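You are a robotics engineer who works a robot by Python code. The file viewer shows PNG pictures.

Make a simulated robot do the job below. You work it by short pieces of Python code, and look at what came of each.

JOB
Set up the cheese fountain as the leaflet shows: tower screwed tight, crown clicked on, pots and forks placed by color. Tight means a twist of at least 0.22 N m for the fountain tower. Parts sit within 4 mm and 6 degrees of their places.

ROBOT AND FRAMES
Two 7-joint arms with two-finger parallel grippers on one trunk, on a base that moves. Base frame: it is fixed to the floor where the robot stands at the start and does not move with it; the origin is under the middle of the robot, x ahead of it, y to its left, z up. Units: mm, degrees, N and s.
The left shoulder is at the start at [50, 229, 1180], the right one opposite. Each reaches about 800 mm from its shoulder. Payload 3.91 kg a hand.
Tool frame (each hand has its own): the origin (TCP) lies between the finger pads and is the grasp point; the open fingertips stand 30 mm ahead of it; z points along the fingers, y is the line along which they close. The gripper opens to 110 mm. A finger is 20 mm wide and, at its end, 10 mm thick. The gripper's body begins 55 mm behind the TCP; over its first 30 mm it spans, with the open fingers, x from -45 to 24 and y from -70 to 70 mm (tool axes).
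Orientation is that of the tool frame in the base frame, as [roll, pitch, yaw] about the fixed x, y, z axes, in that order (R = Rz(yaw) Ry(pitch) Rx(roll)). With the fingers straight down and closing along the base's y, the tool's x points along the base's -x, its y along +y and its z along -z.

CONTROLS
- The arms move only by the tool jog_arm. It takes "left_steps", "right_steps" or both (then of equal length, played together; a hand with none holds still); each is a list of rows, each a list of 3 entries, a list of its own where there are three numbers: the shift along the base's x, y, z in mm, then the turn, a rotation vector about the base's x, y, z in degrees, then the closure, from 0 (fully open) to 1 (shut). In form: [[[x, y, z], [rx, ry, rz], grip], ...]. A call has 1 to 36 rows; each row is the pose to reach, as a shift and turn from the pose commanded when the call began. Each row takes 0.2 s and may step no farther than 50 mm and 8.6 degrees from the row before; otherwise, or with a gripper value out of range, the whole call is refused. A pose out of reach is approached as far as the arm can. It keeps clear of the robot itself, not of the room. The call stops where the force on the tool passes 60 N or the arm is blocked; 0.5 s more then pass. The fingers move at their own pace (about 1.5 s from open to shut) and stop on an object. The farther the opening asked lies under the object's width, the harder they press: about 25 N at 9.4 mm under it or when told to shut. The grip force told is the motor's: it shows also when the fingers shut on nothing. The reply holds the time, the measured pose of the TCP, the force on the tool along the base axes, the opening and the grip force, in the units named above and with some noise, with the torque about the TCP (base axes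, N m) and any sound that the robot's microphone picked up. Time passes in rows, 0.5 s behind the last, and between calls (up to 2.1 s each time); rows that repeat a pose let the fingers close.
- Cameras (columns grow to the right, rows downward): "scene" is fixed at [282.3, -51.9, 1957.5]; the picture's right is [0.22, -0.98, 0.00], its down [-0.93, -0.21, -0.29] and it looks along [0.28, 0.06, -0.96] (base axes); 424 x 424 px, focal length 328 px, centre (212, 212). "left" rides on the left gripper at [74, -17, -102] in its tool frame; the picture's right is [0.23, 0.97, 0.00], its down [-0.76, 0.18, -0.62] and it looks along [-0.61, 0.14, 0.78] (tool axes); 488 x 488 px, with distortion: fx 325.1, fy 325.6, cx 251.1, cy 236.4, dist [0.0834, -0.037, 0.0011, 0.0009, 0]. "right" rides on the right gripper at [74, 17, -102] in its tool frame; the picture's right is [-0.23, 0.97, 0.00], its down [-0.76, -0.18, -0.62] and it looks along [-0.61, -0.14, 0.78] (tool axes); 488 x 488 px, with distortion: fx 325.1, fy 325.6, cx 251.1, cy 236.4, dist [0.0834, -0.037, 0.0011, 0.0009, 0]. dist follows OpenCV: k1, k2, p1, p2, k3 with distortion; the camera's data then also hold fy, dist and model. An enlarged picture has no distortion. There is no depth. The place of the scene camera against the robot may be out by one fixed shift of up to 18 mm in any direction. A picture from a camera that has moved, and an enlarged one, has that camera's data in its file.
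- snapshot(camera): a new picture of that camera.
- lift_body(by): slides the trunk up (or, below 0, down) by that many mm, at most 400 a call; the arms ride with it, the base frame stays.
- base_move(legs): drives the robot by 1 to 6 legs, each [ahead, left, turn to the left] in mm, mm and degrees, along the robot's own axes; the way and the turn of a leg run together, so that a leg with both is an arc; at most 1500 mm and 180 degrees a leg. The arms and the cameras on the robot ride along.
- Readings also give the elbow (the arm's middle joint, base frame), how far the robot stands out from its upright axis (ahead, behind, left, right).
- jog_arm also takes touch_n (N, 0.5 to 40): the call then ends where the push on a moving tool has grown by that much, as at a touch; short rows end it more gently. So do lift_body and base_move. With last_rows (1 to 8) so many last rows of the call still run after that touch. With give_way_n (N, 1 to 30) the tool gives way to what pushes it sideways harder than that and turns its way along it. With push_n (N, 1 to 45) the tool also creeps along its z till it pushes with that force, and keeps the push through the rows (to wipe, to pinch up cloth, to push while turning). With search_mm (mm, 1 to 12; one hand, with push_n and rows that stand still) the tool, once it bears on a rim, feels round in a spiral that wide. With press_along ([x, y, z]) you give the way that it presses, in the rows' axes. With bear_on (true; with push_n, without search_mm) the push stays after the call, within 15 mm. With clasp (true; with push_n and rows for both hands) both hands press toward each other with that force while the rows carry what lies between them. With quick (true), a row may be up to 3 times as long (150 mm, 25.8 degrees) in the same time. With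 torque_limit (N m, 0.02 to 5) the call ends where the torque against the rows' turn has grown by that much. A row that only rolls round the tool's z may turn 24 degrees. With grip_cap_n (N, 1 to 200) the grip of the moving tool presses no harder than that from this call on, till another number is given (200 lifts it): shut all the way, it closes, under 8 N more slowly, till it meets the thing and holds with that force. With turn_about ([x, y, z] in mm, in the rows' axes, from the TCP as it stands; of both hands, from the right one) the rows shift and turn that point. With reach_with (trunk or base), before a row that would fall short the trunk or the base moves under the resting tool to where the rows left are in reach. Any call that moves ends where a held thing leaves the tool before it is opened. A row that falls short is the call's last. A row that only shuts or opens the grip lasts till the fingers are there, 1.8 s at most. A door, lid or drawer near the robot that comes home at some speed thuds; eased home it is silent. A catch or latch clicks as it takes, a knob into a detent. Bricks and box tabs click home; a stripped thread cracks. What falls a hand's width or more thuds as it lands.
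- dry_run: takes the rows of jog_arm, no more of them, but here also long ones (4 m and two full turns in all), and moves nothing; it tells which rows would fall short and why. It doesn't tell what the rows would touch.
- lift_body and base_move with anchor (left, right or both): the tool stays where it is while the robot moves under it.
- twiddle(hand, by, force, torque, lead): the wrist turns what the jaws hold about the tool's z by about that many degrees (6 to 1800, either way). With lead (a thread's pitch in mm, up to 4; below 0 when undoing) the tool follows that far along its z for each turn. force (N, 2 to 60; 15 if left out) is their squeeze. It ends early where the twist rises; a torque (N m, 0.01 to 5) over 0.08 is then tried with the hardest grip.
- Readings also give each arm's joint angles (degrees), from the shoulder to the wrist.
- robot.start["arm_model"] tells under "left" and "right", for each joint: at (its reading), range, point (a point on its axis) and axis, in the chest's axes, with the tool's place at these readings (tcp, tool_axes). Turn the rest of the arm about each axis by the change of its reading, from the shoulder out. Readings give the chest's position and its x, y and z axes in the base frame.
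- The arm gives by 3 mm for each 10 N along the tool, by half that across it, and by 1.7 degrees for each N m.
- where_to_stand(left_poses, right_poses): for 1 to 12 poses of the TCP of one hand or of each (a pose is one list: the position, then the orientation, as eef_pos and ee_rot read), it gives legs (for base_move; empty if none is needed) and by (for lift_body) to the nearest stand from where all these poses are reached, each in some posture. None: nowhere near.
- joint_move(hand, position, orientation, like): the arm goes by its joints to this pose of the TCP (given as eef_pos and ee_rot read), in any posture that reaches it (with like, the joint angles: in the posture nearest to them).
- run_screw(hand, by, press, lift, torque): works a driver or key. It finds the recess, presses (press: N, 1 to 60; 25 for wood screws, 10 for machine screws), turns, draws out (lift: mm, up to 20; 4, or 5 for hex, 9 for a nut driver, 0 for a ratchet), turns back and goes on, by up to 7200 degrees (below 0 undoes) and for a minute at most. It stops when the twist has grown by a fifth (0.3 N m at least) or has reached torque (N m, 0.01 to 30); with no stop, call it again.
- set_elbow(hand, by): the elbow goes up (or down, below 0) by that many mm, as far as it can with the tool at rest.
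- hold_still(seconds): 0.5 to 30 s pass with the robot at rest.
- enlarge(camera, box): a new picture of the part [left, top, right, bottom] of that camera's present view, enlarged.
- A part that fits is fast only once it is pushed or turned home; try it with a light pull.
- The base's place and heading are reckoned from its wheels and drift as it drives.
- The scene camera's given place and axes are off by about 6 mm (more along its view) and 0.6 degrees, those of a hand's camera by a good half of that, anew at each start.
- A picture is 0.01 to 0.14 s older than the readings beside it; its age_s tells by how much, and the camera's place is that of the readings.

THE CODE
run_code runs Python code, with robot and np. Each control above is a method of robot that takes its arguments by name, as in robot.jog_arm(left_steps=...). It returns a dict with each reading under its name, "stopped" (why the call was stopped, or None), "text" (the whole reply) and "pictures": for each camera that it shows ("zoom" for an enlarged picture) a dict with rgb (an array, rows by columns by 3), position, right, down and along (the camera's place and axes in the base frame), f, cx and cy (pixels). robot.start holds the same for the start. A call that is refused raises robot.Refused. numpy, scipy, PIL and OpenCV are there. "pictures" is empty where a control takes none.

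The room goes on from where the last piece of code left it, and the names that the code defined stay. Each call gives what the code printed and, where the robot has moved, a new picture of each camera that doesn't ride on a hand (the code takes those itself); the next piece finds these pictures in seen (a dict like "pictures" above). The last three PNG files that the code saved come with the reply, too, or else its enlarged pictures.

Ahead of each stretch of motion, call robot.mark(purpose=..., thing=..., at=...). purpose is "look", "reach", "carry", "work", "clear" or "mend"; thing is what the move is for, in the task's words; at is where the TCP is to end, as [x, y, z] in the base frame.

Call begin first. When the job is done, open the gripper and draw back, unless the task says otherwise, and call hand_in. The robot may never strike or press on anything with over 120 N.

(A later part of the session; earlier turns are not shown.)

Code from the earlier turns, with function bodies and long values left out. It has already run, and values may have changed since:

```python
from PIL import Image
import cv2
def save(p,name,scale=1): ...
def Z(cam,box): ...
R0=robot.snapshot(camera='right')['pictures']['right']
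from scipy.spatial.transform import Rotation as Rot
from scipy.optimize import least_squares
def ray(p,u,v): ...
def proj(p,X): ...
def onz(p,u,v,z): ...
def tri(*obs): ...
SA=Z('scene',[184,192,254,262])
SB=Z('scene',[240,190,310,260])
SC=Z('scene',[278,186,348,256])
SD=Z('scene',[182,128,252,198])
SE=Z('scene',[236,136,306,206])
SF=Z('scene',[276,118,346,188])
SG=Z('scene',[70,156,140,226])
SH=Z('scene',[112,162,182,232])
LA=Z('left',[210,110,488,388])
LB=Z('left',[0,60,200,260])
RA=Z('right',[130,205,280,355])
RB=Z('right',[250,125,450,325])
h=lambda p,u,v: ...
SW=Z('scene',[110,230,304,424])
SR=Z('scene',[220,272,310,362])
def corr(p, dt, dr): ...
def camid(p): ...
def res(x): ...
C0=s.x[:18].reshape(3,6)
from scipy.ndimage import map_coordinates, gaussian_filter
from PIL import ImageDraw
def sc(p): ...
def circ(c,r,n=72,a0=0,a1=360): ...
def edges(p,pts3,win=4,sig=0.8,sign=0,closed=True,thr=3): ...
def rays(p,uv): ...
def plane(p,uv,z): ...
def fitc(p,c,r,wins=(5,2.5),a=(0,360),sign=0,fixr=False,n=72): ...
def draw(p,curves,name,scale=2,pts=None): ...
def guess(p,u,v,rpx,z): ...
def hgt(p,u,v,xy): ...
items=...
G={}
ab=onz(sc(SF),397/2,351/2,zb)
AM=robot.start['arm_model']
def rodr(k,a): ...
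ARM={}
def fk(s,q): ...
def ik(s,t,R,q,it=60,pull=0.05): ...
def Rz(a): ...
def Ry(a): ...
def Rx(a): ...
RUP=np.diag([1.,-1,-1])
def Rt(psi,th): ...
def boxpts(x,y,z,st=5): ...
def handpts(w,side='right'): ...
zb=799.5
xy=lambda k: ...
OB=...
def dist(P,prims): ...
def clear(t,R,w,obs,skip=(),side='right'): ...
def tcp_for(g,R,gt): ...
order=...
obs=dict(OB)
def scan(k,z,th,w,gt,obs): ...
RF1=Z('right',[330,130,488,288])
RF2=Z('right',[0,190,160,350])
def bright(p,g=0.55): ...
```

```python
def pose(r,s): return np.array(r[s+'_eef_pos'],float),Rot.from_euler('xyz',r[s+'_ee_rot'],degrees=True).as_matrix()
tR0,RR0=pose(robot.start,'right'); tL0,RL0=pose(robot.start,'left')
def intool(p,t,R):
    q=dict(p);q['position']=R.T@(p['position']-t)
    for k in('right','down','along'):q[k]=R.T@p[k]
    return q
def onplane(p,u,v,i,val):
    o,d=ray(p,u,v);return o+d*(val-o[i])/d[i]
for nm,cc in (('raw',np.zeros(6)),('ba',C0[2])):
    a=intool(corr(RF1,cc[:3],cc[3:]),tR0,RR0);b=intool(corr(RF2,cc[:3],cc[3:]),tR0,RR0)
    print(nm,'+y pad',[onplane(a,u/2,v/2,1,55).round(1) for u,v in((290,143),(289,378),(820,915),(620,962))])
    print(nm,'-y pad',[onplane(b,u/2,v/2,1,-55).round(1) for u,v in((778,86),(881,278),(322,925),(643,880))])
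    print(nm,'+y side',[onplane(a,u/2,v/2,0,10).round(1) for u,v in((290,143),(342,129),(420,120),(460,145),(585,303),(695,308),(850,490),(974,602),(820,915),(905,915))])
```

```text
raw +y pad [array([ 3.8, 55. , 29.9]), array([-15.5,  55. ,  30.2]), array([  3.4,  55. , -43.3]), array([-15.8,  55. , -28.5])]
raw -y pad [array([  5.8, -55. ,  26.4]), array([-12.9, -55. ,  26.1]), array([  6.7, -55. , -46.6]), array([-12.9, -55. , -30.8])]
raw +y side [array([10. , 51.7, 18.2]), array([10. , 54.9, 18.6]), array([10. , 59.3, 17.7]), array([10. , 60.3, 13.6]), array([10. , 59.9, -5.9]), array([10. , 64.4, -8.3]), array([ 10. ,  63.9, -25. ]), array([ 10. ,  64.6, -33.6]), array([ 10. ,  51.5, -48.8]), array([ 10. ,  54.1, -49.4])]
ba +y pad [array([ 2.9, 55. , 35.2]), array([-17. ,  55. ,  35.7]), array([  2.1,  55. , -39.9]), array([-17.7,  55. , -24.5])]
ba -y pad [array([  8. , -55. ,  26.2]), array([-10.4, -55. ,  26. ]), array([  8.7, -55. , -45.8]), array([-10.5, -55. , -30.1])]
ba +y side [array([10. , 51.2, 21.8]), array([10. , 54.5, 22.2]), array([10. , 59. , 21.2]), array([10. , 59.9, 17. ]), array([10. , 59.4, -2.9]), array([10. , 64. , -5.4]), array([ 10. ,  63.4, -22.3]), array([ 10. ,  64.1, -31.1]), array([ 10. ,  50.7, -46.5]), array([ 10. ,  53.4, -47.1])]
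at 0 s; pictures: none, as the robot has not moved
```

```python
from functools import lru_cache
@lru_cache(None)
def handpts(w,side='right'):
    f=[];sg=1 if side=='right' else -1
    for s in (1,-1):
        f+=[boxpts((-10,10),(s*w/2,s*(w/2+10)),(6,30),4),boxpts((-10,10),(s*w/2,s*(w/2+14)),(-55,6))]
    a=np.radians(np.arange(0,360,12))
    b=[boxpts((-24,24),(-62,62),(-130,-55),7),boxpts((-45,-24),(-30,30),(-110,-55),7),
       np.array([[46*np.cos(t),46*np.sin(t),z] for t in a for z in np.arange(-235,-115,10.)]),
       boxpts((64,100),(sg*2,sg*37),(-130,-92),7),boxpts((24,70),(sg*0,sg*22),(-130,-108),7)]
    return np.concatenate(f),np.concatenate(b)
def scan(k,z,th,w,gt,obs,rng=range(-120,121,15)):
    o=[]
    for psi in rng:
        R=Rt(psi,th);c=clear(tcp_for([*OB[k][0][0],z],R,gt),R,w,obs,skip=(k,));o.append(f'{psi}:{c[0][0]:.0f}{c[0][1][:4]}')
    print(k,th,' '.join(o))
obs=dict(OB);obs.pop('bowl')
for th in (25,30,40,50): scan('seal',803.5,th,66,(-7,0,26),obs,list(range(-100,-39,7))+list(range(80,141,7)))
for k in('seal','auger'):obs.pop(k)
scan('tower',975,0,50,(0,0,12),obs)
for k in('tower','t1','ring1','t2','ring2'):obs.pop(k)
for th in (20,30): scan('t3',824,th,50,(-4,0,26),obs)
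obs.pop('t3')
for th in (0,15,25):scan('ring3',807,th,50,(-2,0,24),obs,range(-180,180,15))
obs.pop('ring3')
for th in (0,20): scan('t4',824,th,50,(-2,0,26),obs)
obs.pop('t4')
for th in (0,20): scan('crown',821,th,64,(0,0,20),obs)
obs.pop('crown')
for k in ('bluepot','greenpot','yelpot','redpot'):
    scan(k,834,25,60,(0,0,15),obs);obs.pop(k)
```

```text
seal 25 -100:-8auge -93:-10auge -86:-9auge -79:-7auge -72:-1auge -65:0auge -58:-4blue -51:-6blue -44:-7blue 80:-6blue 87:-8blue 94:-6blue 101:-2blue 108:-6auge 115:-8auge 122:-9auge 129:-9auge 136:-8auge
seal 30 -100:-8auge -93:-9auge -86:-8auge -79:-1auge -72:1auge -65:1auge -58:0blue -51:-2blue -44:-6blue 80:-6blue 87:-4blue 94:-1blue 101:0auge 108:1auge 115:-6auge 122:-10auge 129:-9auge 136:-8auge
seal 40 -100:-6auge -93:-2auge -86:-0auge -79:1auge -72:1auge -65:1blue -58:0blue -51:-2blue -44:-4blue 80:-7blue 87:-4blue 94:-1blue 101:0blue 108:1auge 115:-0auge 122:-2auge 129:-5auge 136:-8auge
seal 50 -100:-5auge -93:-2auge -86:-0auge -79:0auge -72:3auge -65:1blue -58:0blue -51:-2blue -44:-4blue 80:-7blue 87:-4blue 94:-1blue 101:0blue 108:1auge 115:-0auge 122:-2auge 129:-4auge 136:-7auge
tower 0 -120:48towe -105:48towe -90:48towe -75:48towe -60:48towe -45:48towe -30:48towe -15:48towe 0:48towe 15:48towe 30:48towe 45:48towe 60:48towe 75:48towe 90:48towe 105:48towe 120:48towe
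t3 20 -120:25yelp -105:34yelp -90:38yelp -75:38yelp -60:35yelp -45:26yelp -30:19yelp -15:16yelp 0:18yelp 15:18yelp 30:20yelp 45:22yelp 60:28yelp 75:36yelp 90:43yelp 105:45yelp 120:38yelp
t3 30 -120:18yelp -105:26yelp -90:26yelp -75:26yelp -60:26yelp -45:20yelp -30:14yelp -15:14yelp 0:18yelp 15:19yelp 30:20yelp 45:22yelp 60:26blue 75:19blue 90:23blue 105:37blue 120:38yelp
ring3 0 -180:-9yels -165:-8yels -150:-10yels -135:-7redf -120:-7redf -105:-1yelf -90:-2yelf -75:-6yelf -60:-7yelf -45:-6yelf -30:-5yelf -15:-4gree 0:-9yels 15:-8yels 30:-7yels 45:-8yelf 60:-6yelf 75:-6yelf 90:-6yelf 105:-6yelf 120:-6yelf 135:-6yelf 150:-8yelf 165:-6yelf
ring3 15 -180:-10yels -165:-9yels -150:-6yels -135:-2yels -120:6yels -105:2redf -90:2yelf -75:-8yelf -60:-7yelf -45:-8yelf -30:-6yelf -15:-5yels 0:-8yels 15:-9yels 30:-10yels 45:-7yels 60:-4yelf 75:-4yelf 90:-7redf 105:-6yelf 120:-8gree 135:-4yelf 150:-4gree 165:-8yels
ring3 25 -180:-10yels -165:-9yels -150:-6yels -135:-3yels -120:6yels -105:8gree -90:2yelf -75:-6yelf -60:-7yelf -45:-5yelf -30:-7yelf -15:-8yelf 0:-8redf 15:-9yels 30:-10yels 45:-10yels 60:-8yelf 75:-7yelf 90:-7redf 105:-6yelf 120:-8gree 135:-7yelf 150:-8yels 165:-9yels
t4 0 -120:15gree -105:25gree -90:14redf -75:2redf -60:-4redf -45:18yelf -30:14yelf -15:7gree 0:5gree 15:7gree 30:6gree 45:11gree 60:19gree 75:29gree 90:36gree 105:42gree 120:35gree
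t4 20 -120:16gree -105:24gree -90:32gree -75:38gree -60:30gree -45:23gree -30:14gree -15:9gree 0:7gree 15:7gree 30:4gree 45:4gree 60:8redf 75:14redf 90:9redf 105:8redf 120:12redf
crown 0 -120:4redp -105:-5redp -90:-5redp -75:-6redp -60:-2redp -45:8redp -30:19redp -15:28redp 0:37redp 15:34redp 30:25redp 45:16redp 60:4redp 75:-5redp 90:-5redp 105:-6redp 120:-2redp
crown 20 -120:3redp -105:-3redp -90:-5redp -75:-6redp -60:-8redp -45:-1redp -30:8redp -15:17redp 0:26redp 15:23redp 30:14redp 45:5redp 60:-4redp 75:-8redp 90:-5redp 105:-5redp 120:-2redp
bluepot 25 -120:47blue -105:47blue -90:47blue -75:47blue -60:47blue -45:47blue -30:47blue -15:47blue 0:47blue 15:47blue 30:47blue 45:47blue 60:47blue 75:47blue 90:47blue 105:47blue 120:47blue
greenpot 25 -120:6yelf -105:11redf -90:7redf -75:6redf -60:5redf -45:2redf -30:-3reds -15:-10reds 0:-8reds 15:-10reds 30:-6reds 45:-6redf 60:-3redf 75:-0redf 90:0redf 105:-4yelf 120:-2yelf
yelpot 25 -120:47yelp -105:47yelp -90:47yelp -75:47yelp -60:47yelp -45:47yelp -30:47yelp -15:47yelp 0:47yelp 15:47yelp 30:47yelp 45:47yelp 60:47yelp 75:47yelp 90:47yelp 105:47yelp 120:47yelp
redpot 25 -120:47redp -105:47redp -90:47redp -75:47redp -60:47redp -45:47redp -30:47redp -15:47redp 0:47redp 15:47redp 30:47redp 45:47redp 60:47redp 75:47redp 90:47redp 105:47redp 120:47redp
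at 0 s; pictures: none, as the robot has not moved
```

```python
import time
e1=onz(sc(SW),0,118/2,795);e2=onz(sc(SW),847/2,150/2,795);ew=(e1-e2)[:2];ew/=np.linalg.norm(ew);eu=np.array([ew[1],-ew[0]]);U0=e1[:2]@eu
print(eu,U0,np.degrees(np.arctan2(eu[1],eu[0])))
FX=np.array([637.2,355.6])
def chest(st): return np.array([st[0],st[1],1180.6+st[3]]),Rz(st[2])
seeds=[[60,40,-30,60,-60,-40,0],[60,40,-30,60,90,-60,-90],[90,43,-58,100,111,-80,-90],[60,30,-60,50,-60,60,90],[60,30,-60,50,0,40,0]]
def bestik(st,t,R,s='right',sd=seeds):
    c,Rc=chest(st);b=None
    for q0 in sd:
        q,err,mg=ik(s,Rc.T@(t-c),Rc.T@R,q0,it=30)
        sc_=mg if err<1 else -err
        if b is None or sc_>b[0]: b=(sc_,q)
        if sc_>20:break
    return b
T={'seal':([917.8,-307.5,803.5],-70,42,26),'auger':([974,-292,880],-40,55,12),'towpick':([645,-173,985],0,0,12),'towhi':([*FX,1255],30,0,12),'towlo':([*FX,1050],30,0,12),
'ring1':([511.6,10,807],-10,46,25),'ring3':([707,-330,807],-110,30,25),'t3':([898,-175,824],-10,46,26),'crown':([863,123,821],10,25,20),'redfork':([643,-391,940],-60,45,15),'bluefork':([862,-328,1000],-50,45,15),
'tierhi':([*FX,1100],45,46,26),'tierlo':([*FX,915],45,46,26),'greenh':([662.6,515.5,1000],25,50,15),'redh':([588,501,1000],30,50,15),'redring':([497,462,840],40,35,15)}
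t0=time.time()
for hd in (10,25,40):
  for w_ in (150,230,310):
    a=np.radians(hd-10.5);ext=max(215*np.cos(a)+195*np.sin(a),215)
    p_=(U0-50-ext)*eu+w_*ew;st=(p_[0],p_[1],hd,30)
    o=[]
    for k,(g,psi,th,gz) in T.items():
        R=Rt(psi,th);b=bestik(st,tcp_for(g,R,(0,0,gz)),R,sd=seeds[:3]);o.append(f'{k}:{b[0]:.0f}')
    print(hd,w_,p_.round(),' '.join(o))
print(time.time()-t0)
```

```text
[0.98373697 0.17961508] 445.4612983774072 10.347340049700932
10 150 [151. 180.] seal:-81 auger:-62 towpick:23 towhi:-18 towlo:15 ring1:13 ring3:25 t3:48 crown:25 redfork:44 bluefork:48 tierhi:40 tierlo:39 greenh:-14 redh:5 redring:10
10 230 [136. 259.] seal:-114 auger:-102 towpick:9 towhi:6 towlo:23 ring1:13 ring3:-15 t3:6 crown:15 redfork:56 bluefork:21 tierhi:30 tierlo:36 greenh:16 redh:20 redring:25
10 310 [122. 337.] seal:-156 auger:-141 towpick:-14 towhi:7 towlo:24 ring1:17 ring3:-69 t3:-69 crown:0 redfork:60 bluefork:-53 tierhi:25 tierlo:31 greenh:31 redh:34 redring:35
25 150 [109. 172.] seal:-76 auger:-57 towpick:20 towhi:5 towlo:22 ring1:11 ring3:29 t3:51 crown:29 redfork:33 bluefork:49 tierhi:34 tierlo:40 greenh:19 redh:23 redring:26
25 230 [ 95. 251.] seal:-105 auger:-96 towpick:6 towhi:6 towlo:23 ring1:12 ring3:-18 t3:4 crown:19 redfork:34 bluefork:22 tierhi:25 tierlo:31 greenh:35 redh:32 redring:39
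25 310 [ 81. 330.] seal:-157 auger:-143 towpick:18 towhi:6 towlo:22 ring1:17 ring3:-64 t3:-46 crown:2 redfork:47 bluefork:-62 tierhi:20 tierlo:27 greenh:40 redh:31 redring:30
40 150 [ 84. 168.] seal:-74 auger:-49 towpick:14 towhi:6 towlo:21 ring1:9 ring3:33 t3:53 crown:33 redfork:27 bluefork:51 tierhi:25 tierlo:31 greenh:37 redh:29 redring:37
40 230 [ 69. 246.] seal:-136 auger:-115 towpick:18 towhi:5 towlo:20 ring1:12 ring3:-23 t3:-18 crown:21 redfork:33 bluefork:15 tierhi:17 tierlo:24 greenh:36 redh:28 redring:33
40 310 [ 55. 325.] seal:-196 auger:-210 towpick:29 towhi:2 towlo:20 ring1:19 ring3:-100 t3:-94 crown:2 redfork:46 bluefork:-86 tierhi:15 tierlo:21 greenh:37 redh:22 redring:22
10.671591997146606
at 0 s; pictures: none, as the robot has not moved
```

```python
S1=Z('scene',[195,245,295,285]); save(bright(S1),'a.png',2)
R1=Z('right',[190,20,400,230]); save(bright(R1),'b.png',2)
S2=Z('scene',[130,300,254,424]); save(bright(S2,.5),'c.png',2)
print(S1['rgb'].shape)
```

```text
(424, 424, 3)
at 0 s; pictures: a.png, b.png, c.png
```

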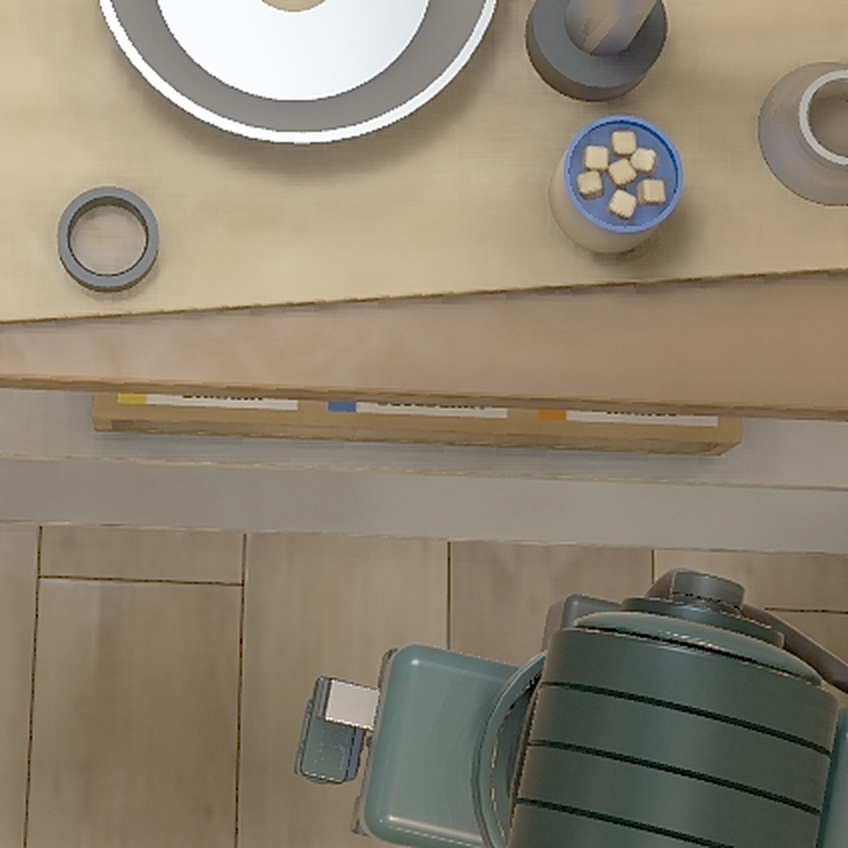

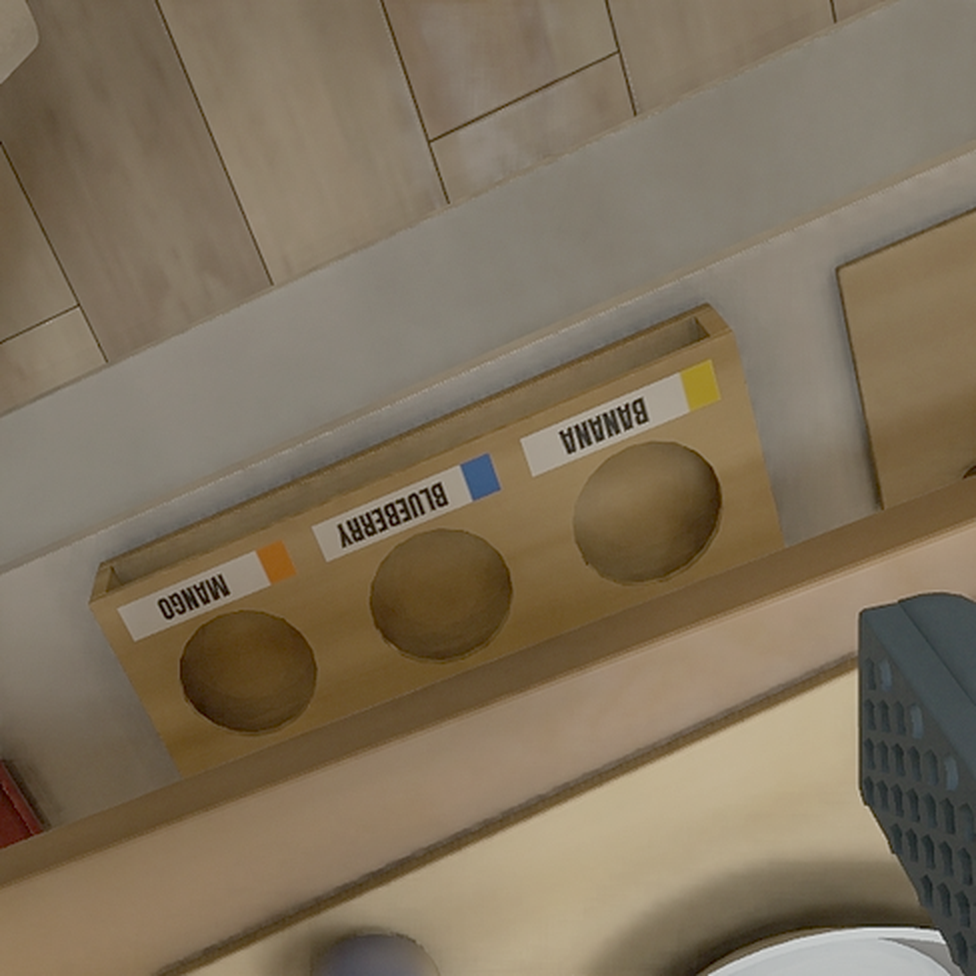

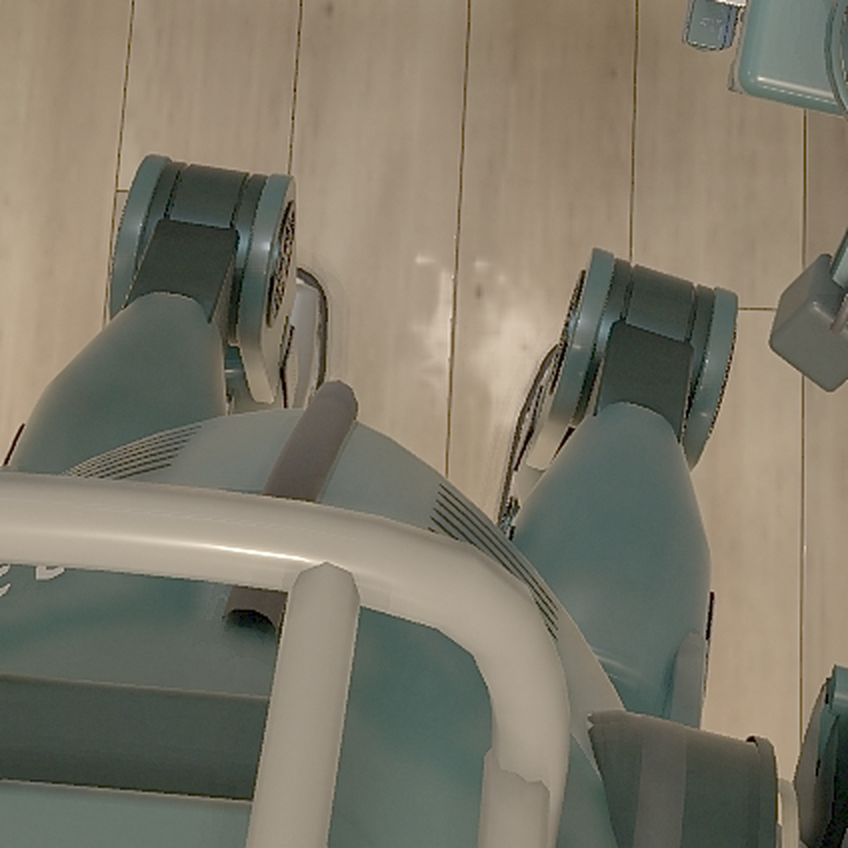

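```python
def cr(p): return corr(p,np.zeros(3),C0[2,3:])
for nm,o in {'rackL':[h(sc(S1),94,420),h(cr(R1),735,334)],'rackR':[h(sc(S1),740,443),h(cr(R1),91,603)],'yel':[h(sc(S1),119,403),h(cr(R1),711,361)],'floorT':[h(sc(S1),243,583),h(cr(R1),430,141)]}.items():
    X,e=tri(*o);print(nm,X.round(),np.round(e,1),'u',round(X[:2]@eu))
for z in (300,400,450,500,550):
    print(z,[round(onz(sc(S1),420/2,v/2,z)[:2]@eu) for v in (470,540)],[round(onz(cr(R1),500/2,v/2,z)[:2]@eu) for v in (355,178)])
def p6(t,R): return [float(x) for x in t]+[float(x) for x in Rot.from_matrix(R).as_euler('xyz',degrees=True)]
def TP(k):
    g,psi,th,gz=T[k];R=Rt(psi,th);return p6(tcp_for(g,R,(0,0,gz)),R)
for ks in (['seal'],['auger'],['seal','auger','tierlo'],['seal','auger','tierlo','towlo','towhi']):
    r=robot.where_to_stand(right_poses=[TP(k) for k in ks]);print(ks,r['text'])
```

```text
rackL [479.  13. 496.] [0.2 0.2] u 474
rackR [ 544. -321.  479.] [0.9 0.9] u 477
yel [491.   3. 489.] [0.5 0.5] u 484
floorT [459. -89. -14.] [1.9 1.9] u 436
300 [479, 439] [500, 411]
400 [466, 428] [469, 390]
450 [460, 423] [453, 379]
500 [454, 418] [438, 368]
550 [447, 413] [423, 358]
['seal'] legs: [[75.0, 0.0, 0.0], [0.0, 0.0, 60.0]]
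by: -200.0
['auger'] legs: [[75.0, 0.0, 0.0], [0.0, 0.0, 60.0]]
by: -200.0
['seal', 'auger', 'tierlo'] legs: [[75.0, 0.0, 0.0], [0.0, 0.0, 60.0]]
by: -200.0
['seal', 'auger', 'tierlo', 'towlo', 'towhi'] legs: None
by: None
at 0 s; pictures: scene
```

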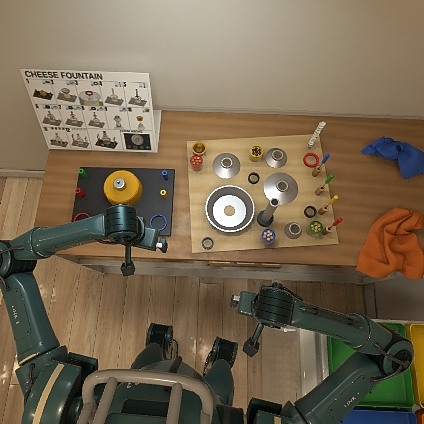

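```python
seeds=[[90,43,-58,100,111,-80,-90],[90,70,-80,70,90,-60,-60],[90,90,-90,70,60,-60,0],[60,40,-30,60,-60,40,0]]
T['ring1']=([511.6,10,807],70,46,25); T['bluepot']=([576,-191,834],-40,25,15);T['t1']=([777,-212,824],-20,46,26);T['greenpot']=([641,-348,834],-105,25,15)
def ext(hd):
    a=np.radians(hd-10.35);return max(x*np.cos(a)+y*np.sin(a) for x,y in((195,195),(100,215),(-100,215),(-295,120)))
for hd in (45,60,75):
  for w_ in (20,80,140):
   for lf in (0,):
    p_=(U0-45-ext(hd))*eu+w_*ew;st=(p_[0],p_[1],hd,lf);c,Rc=chest(st)
    o=[]
    for k,(g,psi,th,gz) in T.items():
        R=Rt(psi,th);b=bestik(st,tcp_for(g,R,(0,0,gz)),R,sd=seeds);o.append(f'{k}:{b[0]:.0f}')
    print(hd,w_,p_.round(),(c+Rc@[50,-229,0]).round(),' '.join(o))
```

```text
45 20 [123.  43.] [ 321.  -84. 1181.] seal:32 auger:49 towpick:23 towhi:0 towlo:20 ring1:9 ring3:44 t3:59 crown:51 redfork:15 bluefork:42 tierhi:37 tierlo:40 greenh:23 redh:27 redring:27 bluepot:5 t1:33 greenpot:36
45 80 [113. 102.] [ 310.  -25. 1181.] seal:-6 auger:36 towpick:21 towhi:6 towlo:21 ring1:-11 ring3:49 t3:56 crown:47 redfork:14 bluefork:41 tierhi:27 tierlo:30 greenh:37 redh:32 redring:37 bluepot:11 t1:39 greenpot:35
45 140 [102. 161.] [ 299.   34. 1181.] seal:-42 auger:-14 towpick:15 towhi:6 towlo:20 ring1:5 ring3:50 t3:54 crown:41 redfork:14 bluefork:42 tierhi:19 tierlo:22 greenh:35 redh:29 redring:35 bluepot:18 t1:35 greenpot:35
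60 20 [120.  42.] [ 343.  -29. 1181.] seal:39 auger:44 towpick:2 towhi:4 towlo:21 ring1:10 ring3:32 t3:35 crown:58 redfork:9 bluefork:21 tierhi:24 tierlo:26 greenh:34 redh:28 redring:35 bluepot:6 t1:25 greenpot:20
60 80 [109. 101.] [ 333.   30. 1181.] seal:6 auger:37 towpick:-5 towhi:3 towlo:19 ring1:-24 ring3:20 t3:25 crown:54 redfork:8 bluefork:20 tierhi:15 tierlo:18 greenh:31 redh:25 redring:32 bluepot:13 t1:25 greenpot:37
60 140 [ 98. 160.] [ 322.   89. 1181.] seal:-49 auger:-28 towpick:1 towhi:0 towlo:16 ring1:-7 ring3:35 t3:46 crown:47 redfork:6 bluefork:22 tierhi:8 tierlo:12 greenh:29 redh:23 redring:27 bluepot:12 t1:40 greenpot:29
75 20 [135.  45.] [ 369.   34. 1181.] seal:20 auger:19 towpick:-76 towhi:-7 towlo:15 ring1:14 ring3:11 t3:42 crown:44 redfork:3 bluefork:19 tierhi:10 tierlo:13 greenh:26 redh:20 redring:30 bluepot:4 t1:8 greenpot:9
75 80 [124. 104.] [ 358.   93. 1181.] seal:-3 auger:34 towpick:-46 towhi:-29 towlo:13 ring1:-48 ring3:6 t3:29 crown:39 redfork:-12 bluefork:21 tierhi:2 tierlo:6 greenh:24 redh:18 redring:25 bluepot:-17 t1:30 greenpot:2
75 140 [113. 163.] [ 347.  152. 1181.] seal:-47 auger:-24 towpick:-25 towhi:-72 towlo:18 ring1:-158 ring3:6 t3:9 crown:36 redfork:-50 bluefork:6 tierhi:-21 tierlo:1 greenh:24 redh:14 redring:15 bluepot:-55 t1:26 greenpot:-16
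at 0 s; pictures: none, as the robot has not moved
```

```python
R2=Z('right',[0,0,210,210]); save(bright(R2,.7),'a.png',2)
S3=Z('scene',[230,310,344,424]); save(bright(S3,.7),'b.png',2)
print('rod top',tri(h(sc(SR),618,548),h(cr(R0),251,122)))
print('rod bottom',tri(h(sc(SR),447,518),h(cr(R0),357,47)))
```

```text
rod top (array([ 284.23313311, -301.47745614,  815.71892794]), [0.4197008603460655, 0.41970086034615006])
rod bottom (array([ 281.0081972 , -291.59458129,  515.53533245]), [1.5610769128222488, 1.5610769128222732])
at 0 s; pictures: a.png, b.png
```

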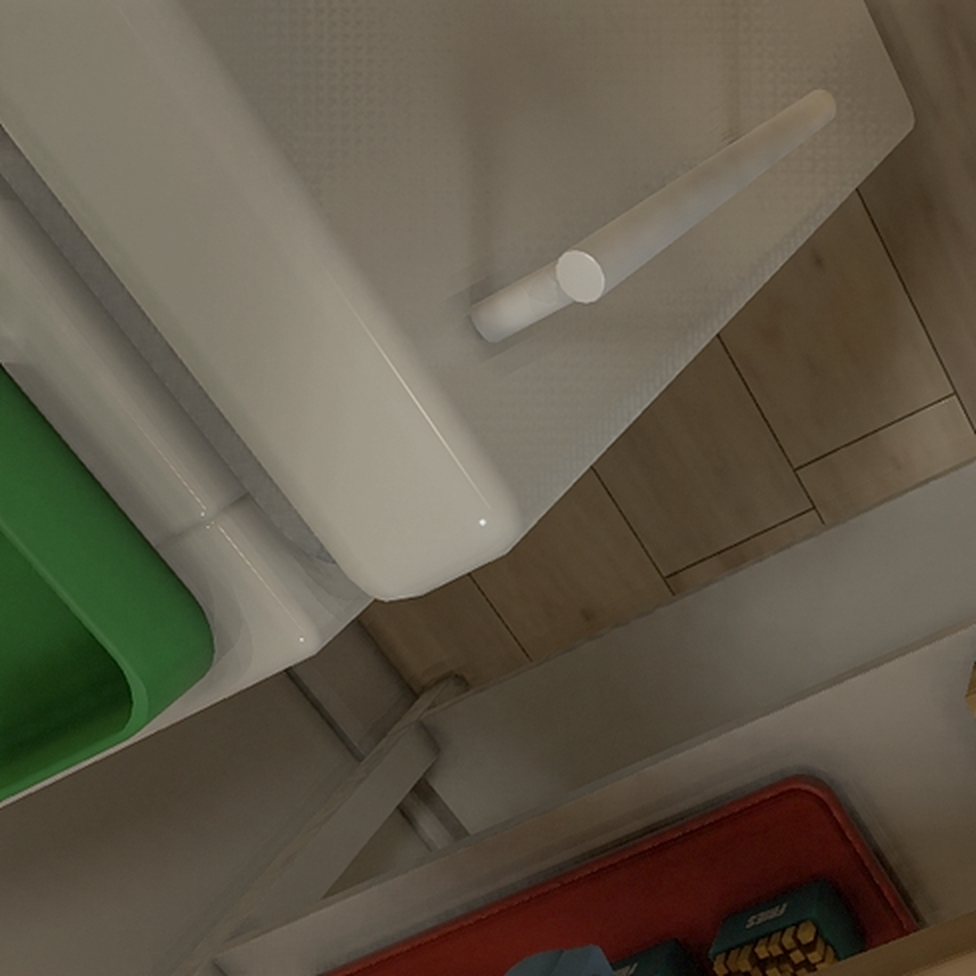

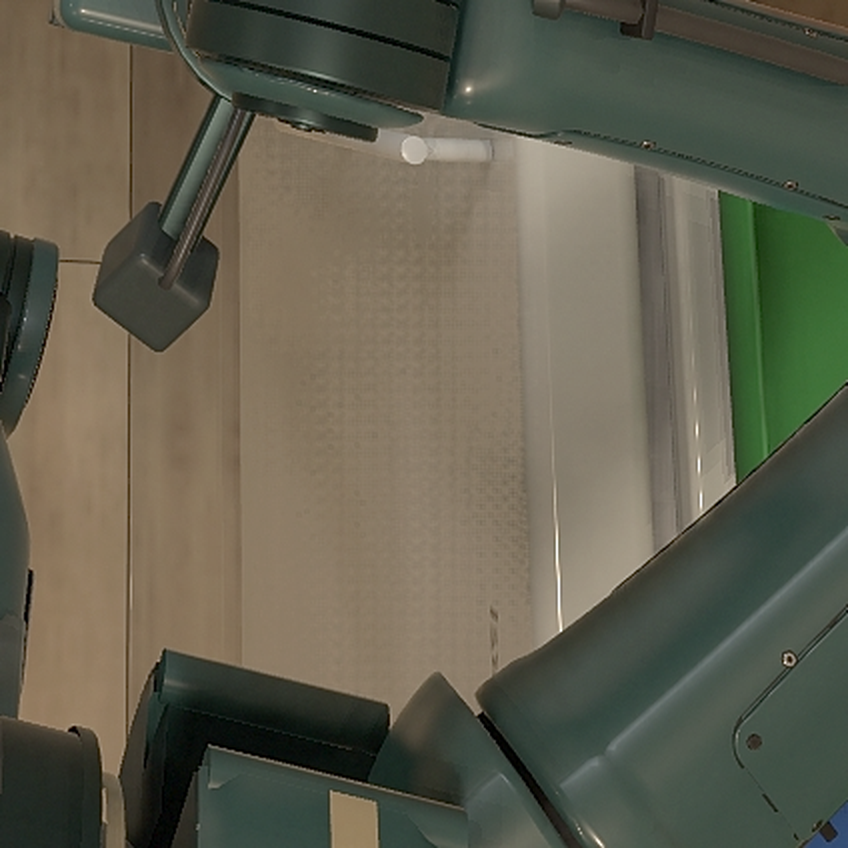

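```python
phi=np.radians(44.7);M=np.array([[np.sin(phi),-(1-np.cos(phi))],[1-np.cos(phi),np.sin(phi)]])/phi
al=np.linalg.solve(M,Rz(-0.3)[:2,:2]@np.array([122.,45.]));print(al)
robot.mark(purpose='reach',thing='bowl (drive to the stand for the whole job)',at=[459,151,1138])
r=robot.base_move(legs=[[float(al[0]),float(al[1]),44.7]]);print(r['text']);last=r
```

```text
[133.27451902  -5.59373316]
time: 2.6
left_eef_pos: [288.0, 454.6, 1113.4]
left_ee_rot: [-179.9, -0.1, -134.0]
left_wrist_force: [-0.4, 1.1, 0.0]
left_ft_torque: [0.0, 0.0, 0.02]
left_width: 110.0
left_grip_force: 0.1
left_joint angles: [92.0, 41.3, -69.0, 109.1, -80.9, 110.5, -110.2]
left_elbow: [22.6, 550.3, 1197.7]
right_eef_pos: [454.8, 160.2, 1137.6]
right_ee_rot: [180.0, -0.1, -133.9]
right_wrist_force: [-0.3, -0.7, 0.3]
right_ft_torque: [0.02, -0.03, 0.0]
right_width: 110.0
right_grip_force: 0.1
right_joint angles: [90.9, 43.1, -58.2, 126.5, 111.3, -115.1, 88.4]
right_elbow: [629.8, -41.5, 1193.5]
trunk travel left (down, up): [-400.0, 103.0]
robot x, y, heading: [121.2, 47.0, 46.3]
stands out: [455.0, 295.0, 486.0, 499.0]
chest position: [120.8, 46.7, 1180.0]
chest axes: [[0.6935, 0.7204, 0.0001], [-0.7204, 0.6935, 0.0004], [0.0002, -0.0003, 1.0]]
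at 3 s; pictures: scene
```

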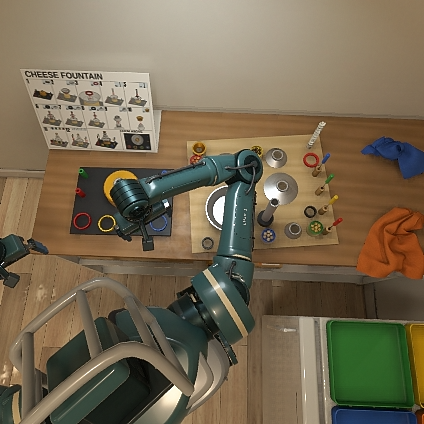

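```python
def snap(c='right'): return robot.snapshot(camera=c)['pictures'][c]
R10=snap(); save(R10,'a.png',2)
t,R=pose(last,'right');q=intool(R10,t,R);print({k:q[k].round(4) for k in('position','right','down','along')})
L10=snap('left'); save(L10,'b.png',2)
t,R=pose(last,'left');q=intool(L10,t,R);print({k:q[k].round(4) for k in('position','right','down','along')})
SJ=Z('scene',[66,176,136,246]); save(SJ,'c.png',2)
```

```text
{'position': array([  73.0393,   17.5947, -101.9727]), 'right': array([-0.2274,  0.9738, -0.0014]), 'down': array([-0.7606, -0.1785, -0.6241]), 'along': array([-0.608 , -0.1409,  0.7813])}
{'position': array([  72.9064,  -18.0017, -101.0416]), 'right': array([ 2.302e-01,  9.731e-01, -3.000e-04]), 'down': array([-0.7593,  0.1795, -0.6254]), 'along': array([-0.6087,  0.1442,  0.7803])}
at 3 s; pictures: a.png, b.png, c.png
```

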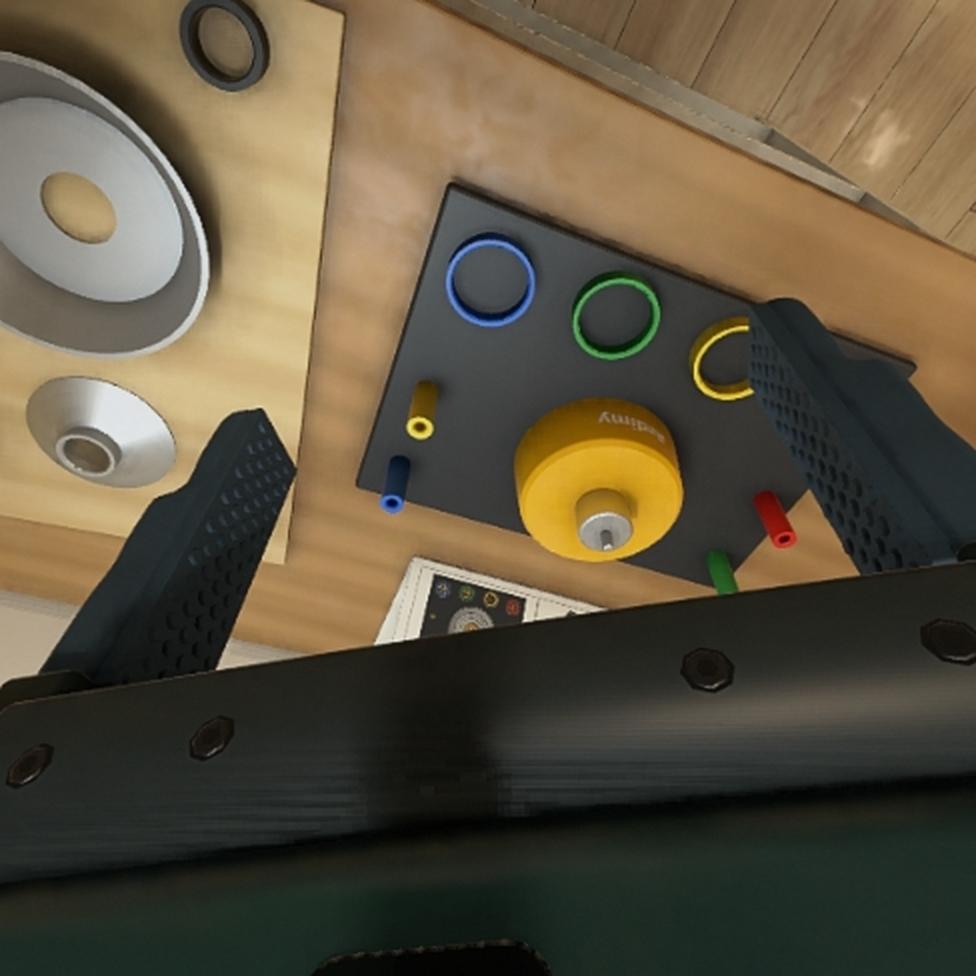

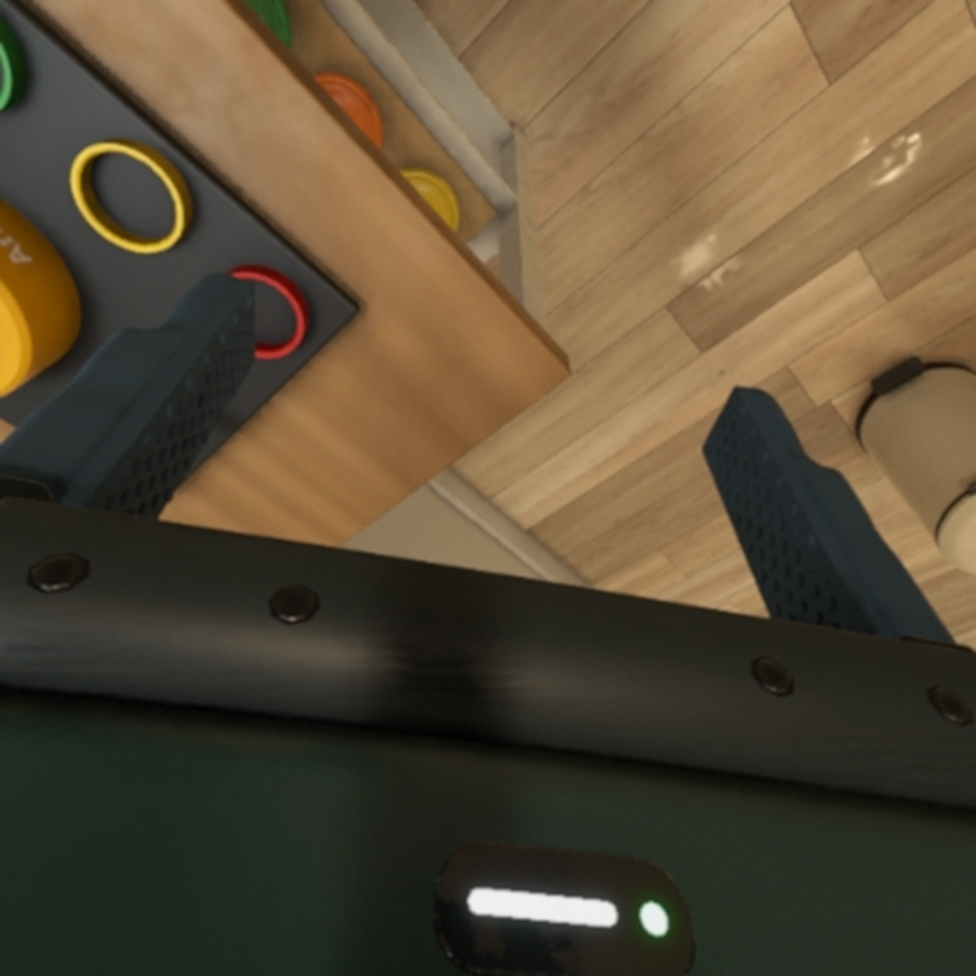

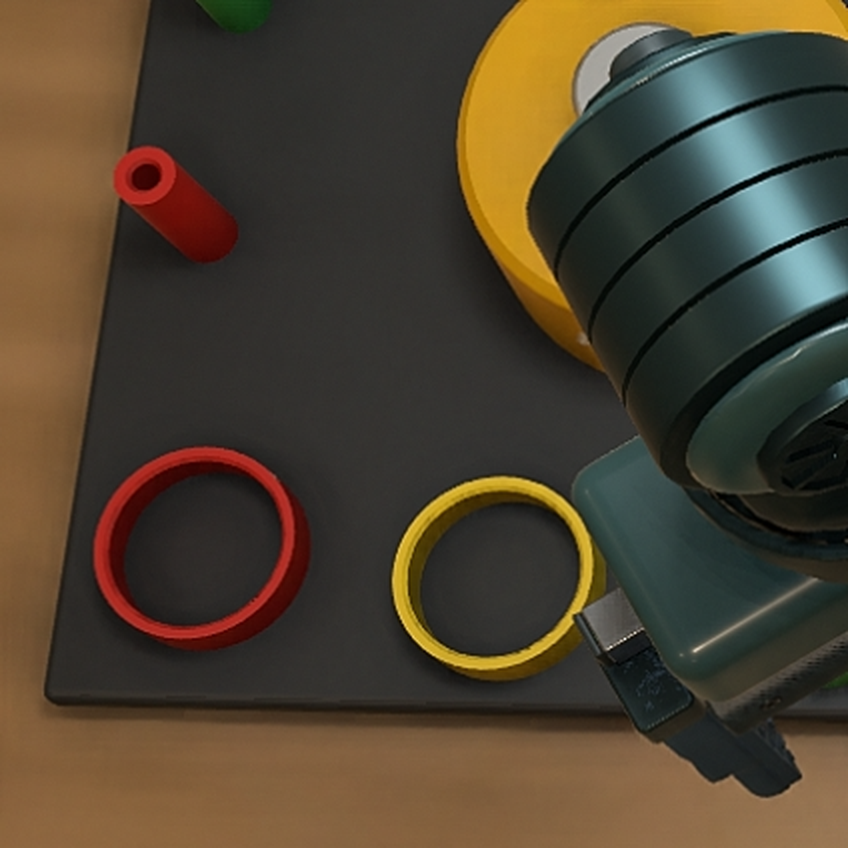

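```python
# ---- shared parameters of the layout
PAR={};CIR={};OBS=[];POSEK={}
def addc(name,xyk,zk,rk,c,r):
    CIR[name]=(xyk,zk,rk)
    PAR.setdefault('xy:'+xyk,np.array(c[:2],float));PAR.setdefault('z:'+zk,np.array([c[2]],float));PAR.setdefault('r:'+rk,np.array([r],float))
def getc(name,P=None):
    P=P or PAR;a,b,c=CIR[name];return np.r_[P['xy:'+a],P['z:'+b]],P['r:'+c][0]
for k,(a,b,c) in {'ring1o':('ring1','ring1','ring'),'ring2':('ring2','ring2','ring'),'ring3':('ring3','ring3','ring'),'bowlhole':('bowl','bowlfloor','bowlhole'),'bowlfloor':('bowl','bowlfloor','bowlfloor'),'bowlrim':('bowl','bowlrim','bowlrim'),
 'collar':('tower','collar','collar'),'seal':('seal','seal','seal'),'crown':('crown','crown','crown'),'boss':('F','boss','boss'),'bluering':('bluering','pring','pring')}.items(): addc(k,a,b,c,*G[k])
for k in('bluepot','greenpot','yelpot','redpot'):addc(k,k,'pot','pot',*G[k])
for k in('t1','t2','t3','t4'):addc(k+'neck',k,'neck','neck',*G[k+'neck']);addc(k+'rim',k,'trim',k+'rim',*G[k+'rim'])
for k in('redstand','yelstand','bluestand'):addc(k,k,'stand','stand',*G[k])
addc('greenstand','greenstand','stand','stand',*G['greenstand'])
for k in('greenh','redh','blueh','yelh'):addc(k,k,'holder','holder',*G[k])
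addc('towtop','tower','towtop','towin',[*G['collar'][0][:2],994.2],11.1)
for k,(u,v) in {'redring':(194,543),'yelring':(494,575)}.items(): addc(k,k,'pring','pring',onz(sc(SJ),u/2,v/2,817),29.4)
addc('greenring','greenring','pring','pring',(getc('bluering')[0]+getc('yelring')[0])/2,29.4)
addc('pin','F','pin','pin',[*FX,901.8],2.6)
PAR['scene']=C0[0].copy();PAR['left']=C0[1].copy();PAR['right']=np.zeros(6);PAR['drift']=np.zeros(3);PAR['padw']=np.array([9.5])
NOM={'right':dict(position=np.array([73.5,17.4,-101.7]),right=np.array([-0.2262,0.9741,0]),down=np.array([-0.7617,-0.1769,-0.6234]),along=np.array([-0.6072,-0.1410,0.7819])),
     'left':dict(position=np.array([73.5,-17.4,-101.7]),right=np.array([0.2262,0.9741,0]),down=np.array([-0.7617,0.1769,-0.6234]),along=np.array([-0.6072,0.1410,0.7819]))}
def cal(p,cam,stand=1,pk=None,P=None):
    P=P or PAR;c=P[cam].copy()
    if pk is not None and pk in P: c=c+P[pk]
    q=corr(p,c[:3],c[3:])
    if stand==0 and cam!='scene':
        d=P['drift'];Rd=Rz(d[2]);q['position']=Rd@(q['position']-[120,40,0])+[120+d[0],40+d[1],0]
        for k in('right','down','along'):q[k]=Rd@q[k]
    return q
def toolcam(p,cam='right',P=None):
    q=dict(p);q.update(NOM[cam]);c=(P or PAR)[cam];return corr(q,c[:3],c[3:])
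def coarse(q,pts,rng):
    im=gaussian_filter(q['rgb'].astype(float),(1,1,0));gy,gx=np.gradient(im,axis=(0,1))
    uv=proj(q,pts);t=np.gradient(uv,axis=0);t/=np.linalg.norm(t,axis=1)[:,None];n=np.stack([t[:,1],-t[:,0]],1)
    s=np.arange(-rng,rng+1);D=np.stack(np.meshgrid(s,s),-1).reshape(-1,2);H,W=im.shape[:2]
    Q=np.floor(uv[None]+D[:,None]).astype(int);ok=(Q[...,0]>=0)&(Q[...,0]<W)&(Q[...,1]>=0)&(Q[...,1]<H)
    U=Q[...,0].clip(0,W-1);V=Q[...,1].clip(0,H-1)
    g=np.linalg.norm(gx[V,U]*n[None,:,0,None]+gy[V,U]*n[None,:,1,None],axis=-1)*ok
    return D[np.sqrt(g).sum(1).argmax()]
def findc(q,c,r,rng=6,fixr=False,win=(2.5,1.5),a=(0,360)):
    c=np.array(c,float)
    if rng>0:
        d=coarse(q,circ(c,r,72,*a),rng);c=plane(q,proj(q,c)+d,c[2])[0]
    return fitc(q,c,r,wins=win,fixr=fixr,a=a)
def addobs(p,cam,name,stand=1,pk=None,rng=6,minn=22,pre=None):
    q=cal(p,cam,stand,pk);c,r=getc(name)
    try: c2,r2,e,m=findc(pre or q,c,r,rng)
    except Exception as ex: return None
    if len(e)<minn or abs(r2-r)>0.06*r+.4: return None
    if pk and pk not in PAR: PAR[pk]=np.zeros(6)
    P3=plane(q,e,c[2]);rr=np.linalg.norm(P3[:,:2]-c2[:2],axis=1);keep=np.abs(rr-np.median(rr))<0.35;e=e[keep];P3=P3[keep]
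    e=e[np.linspace(0,len(e)-1,min(len(e),24)).astype(int)]
    depth=(c-q['position'])@q['along']
    OBS.append(dict(p={k:v for k,v in p.items() if k!='rgb'},cam=cam,name=name,stand=stand,pk=pk,e=e,sig=max(.25,depth/p['f']*.6)))
    return c2,r2,len(P3),m
FING={'right':[(RF1,[((290,143),1,1),((289,378),-1,1)],[((820,915),1,1),((620,962),-1,1)]),(RF2,[((778,86),1,-1),((881,278),-1,-1)],[((322,925),1,-1),((643,880),-1,-1)])],
      'left':[(LB,[((607,393),1,-1),((607,585),-1,-1)],[])]}
EXTRA=[]
def solve(verbose=True):
    ks=list(PAR);sz=[len(PAR[k]) for k in ks];off=np.r_[0,np.cumsum(sz)];x0=np.concatenate([PAR[k] for k in ks])
    terms=[]
    for o in OBS:
        a,b,c=CIR[o['name']];dep=['xy:'+a,'z:'+b,'r:'+c,o['cam']]+([o['pk']] if o['pk'] else [])+(['drift'] if o['stand']==0 and o['cam']!='scene' else [])
        def f(P,o=o):
            c,r=getc(o['name'],P);X=plane(cal(o['p'],o['cam'],o['stand'],o['pk'],P),o['e'],c[2]);return (np.linalg.norm(X[:,:2]-c[:2],axis=1)-r)/o['sig']
        terms.append((dep,f))
    for cam,L in FING.items():
        for p,cs,es in L:
            def f(P,p=p,cs=cs,es=es,cam=cam):
                q=toolcam(p,cam,P);w=P['padw'][0];out=[]
                for (u,v),sx,sy in cs: X=onplane(q,u/2,v/2,1,55*sy);out+=[(X[0]-sx*w)/.5,(X[2]-30)/.7]
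                for (u,v),sx,sy in es: X=onplane(q,u/2,v/2,1,55*sy);out+=[(X[0]-sx*w)/.6]
                return np.array(out)
            terms.append(([cam,'padw'],f))
    terms+=EXTRA
    pri={'scene':[12,12,12,.7,.7,.7],'left':[3,3,3,.3,.3,.3],'right':[3,3,3,.3,.3,.3],'drift':[6,6,1.]}
    for k in ks:
        if k in pri: terms.append(([k],lambda P,k=k:P[k]/pri[k]))
        elif k.startswith('pk'): terms.append(([k],lambda P,k=k:P[k]/[.25,.25,.25,.04,.04,.04]))
        else: terms.append(([k],lambda P,k=k,v=PAR[k].copy():(P[k]-v)/30))
    P={k:v.copy() for k,v in PAR.items()}
    for it in range(5):
        H=np.zeros((len(x0),)*2);g=np.zeros(len(x0));rs=[]
        for dep,f in terms:
            r0=f(P);rs.append(r0);idx=[];J=[]
            for k in dep:
                i=ks.index(k)
                for j in range(sz[i]):
                    P[k][j]+=1e-3;J.append((f(P)-r0)/1e-3);P[k][j]-=1e-3;idx.append(off[i]+j)
            J=np.array(J).T;w=1/(1+(r0/2.5)**2) if (it>0 and len(r0)>8) else np.ones(len(r0))
            H[np.ix_(idx,idx)]+=J.T@(J*w[:,None]);g[idx]+=J.T@(w*r0)
        dx=-np.linalg.solve(H,g)
        for i,k in enumerate(ks):P[k]+=dx[off[i]:off[i+1]]
        if np.abs(dx).max()<.02:break
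    PAR.update(P);sd=np.sqrt(np.diag(np.linalg.inv(H)));global SD_;SD_={k:sd[off[i]:off[i+1]] for i,k in enumerate(ks)}
    if verbose:
        bad=[(o['name'],o['cam'],o['pk'],round(float(np.sqrt(np.mean(r**2))),1)) for o,r in zip(OBS,rs) if np.sqrt(np.mean(r**2))>1.0];print('obs',len(OBS),'bad',bad)
        for k in('scene','right','drift'):print(k,PAR[k].round(2),SD_[k].round(2))
        print(' '.join(f"{k[2:]}={PAR[k][0]:.1f}" for k in ks if k.startswith('z:')),'sd',SD_['z:boss'].round(2))
        print('F',PAR['xy:F'].round(1),SD_['xy:F'].round(2))
for nm,p in {'ring1o':SA,'bowlhole':SA,'bowlfloor':SA,'bowlrim':SA,'collar':SB,'towtop':SB,'bluepot':SB,'t4neck':SB,'t4rim':SB,'greenpot':SC,'ring3':SC,'redstand':SC,'yelstand':SC,'greenstand':SC,'crown':SD,'redpot':SD,'t2rim':SD,'t2neck':SD,
  'yelpot':SE,'t3rim':SE,'t3neck':SE,'ring2':SE,'t1rim':SE,'t1neck':SE,'seal':SF,'bluestand':SF,'boss':SG,'pin':SG,'greenh':SG,'redh':SG,'blueh':SH,'yelh':SH,'bluering':SH,'redring':SJ,'yelring':SJ}.items():
    if addobs(p,'scene',nm,rng=2) is None: print('miss',nm)
for p,nms in ((LA,['bluering','greenring','yelring','redring','yelh','redh','boss']),(LB,['ring1o','bowlrim'])):
    for nm in nms: print(nm,addobs(p,'left',nm,0,'pkL0',rng=4))
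PAR['right']=C0[2].copy()
for p,nms in ((RA,['greenpot','t4neck','ring3','redstand','bluepot']),(RB,['bluepot','bowlhole','bowlfloor','bowlrim'])):
    for nm in nms: print(nm,addobs(p,'right',nm,0,'pkR0',rng=4))
solve()
draw(cal(R10,'right'),[circ(*getc(k)) for k in CIR if proj(R10,getc(k)[0])[0].max()<600 and proj(R10,getc(k)[0])[0].min()>-50],'a.png')
```

```text
bluering (array([546.96305195, 198.37932447, 817.        ]), np.float64(29.817725169696754), 72, 0.06806189837632814)
greenring (array([522.51503755, 285.10373285, 817.        ]), np.float64(29.808686836475), 72, 0.041261043490486315)
yelring (array([503.97267315, 379.30595249, 817.        ]), np.float64(29.889678142260063), 72, 0.04199741845330074)
redring (array([493.51880363, 468.83228112, 817.        ]), np.float64(29.891109800515345), 72, 0.08947289664389757)
yelh (array([648.37885324, 202.86927326, 856.        ]), np.float64(9.418766576179223), 72, 0.034793268436138725)
redh (array([589.02881009, 501.49043554, 856.        ]), np.float64(9.046167706955613), 67, 0.1253643851827171)
boss (array([638.57742356, 356.23048639, 885.5       ]), np.float64(19.915766565243064), 47, 0.1798161435899388)
ring1o (array([512.25987198,   9.95452502, 815.        ]), np.float64(21.211515900405523), 69, 0.026526549619575235)
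bowlrim (array([649.36183853, -41.84922772, 836.        ]), np.float64(87.395120415063), 41, 0.07835975668923822)
greenpot (array([ 641.88180244, -348.44428071,  847.        ]), np.float64(24.285600634796424), 61, 0.03054104448380457)
t4neck (array([ 625.22538207, -280.49278237,  829.        ]), np.float64(20.21345466092562), 72, 0.028223202254050506)
ring3 (array([ 707.26682613, -330.16105193,  815.        ]), np.float64(21.180439961182238), 65, 0.03227125078943516)
redstand (array([ 643.50014026, -391.53072458,  852.        ]), np.float64(11.090094365300699), 65, 0.031221796097357313)
bluepot (array([ 577.04460329, -190.91744008,  847.        ]), np.float64(24.331113995576395), 49, 0.019823930571320147)
bluepot (array([ 577.07215912, -190.87655637,  847.        ]), np.float64(24.386003214037917), 72, 0.03714395262138126)
bowlhole (array([649.82599117, -40.54895165, 803.        ]), np.float64(21.484349345069827), 72, 0.05498155830966489)
bowlfloor (array([649.78156906, -40.50257187, 803.        ]), np.float64(60.72210327171469), 58, 0.07210060455725653)
bowlrim (array([649.42374988, -40.75279836, 836.        ]), np.float64(87.27377712172081), 45, 0.07140317266124896)
obs 53 bad [('boss', 'left', 'pkL0', 1.7)]
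scene [-1.16  4.09 13.39  0.33  0.27  0.05] [4.16 4.03 2.06 0.08 0.14 0.41]
right [-0.11 -5.05 -0.47  0.13 -0.05  0.02] [0.31 0.32 0.31 0.08 0.1  0.1 ]
drift [ 3.48 -0.17 -0.03] [3.95 4.44 0.44]
ring1=818.2 ring2=819.0 ring3=818.1 bowlfloor=807.8 bowlrim=839.9 collar=823.9 seal=805.9 crown=821.4 boss=889.8 pring=824.4 pot=850.4 neck=832.4 trim=806.3 stand=854.4 holder=859.5 towtop=993.4 pin=905.6 sd [1.]
F [634.  352.3] [4.72 4.31]
at 3 s; pictures: a.png
```

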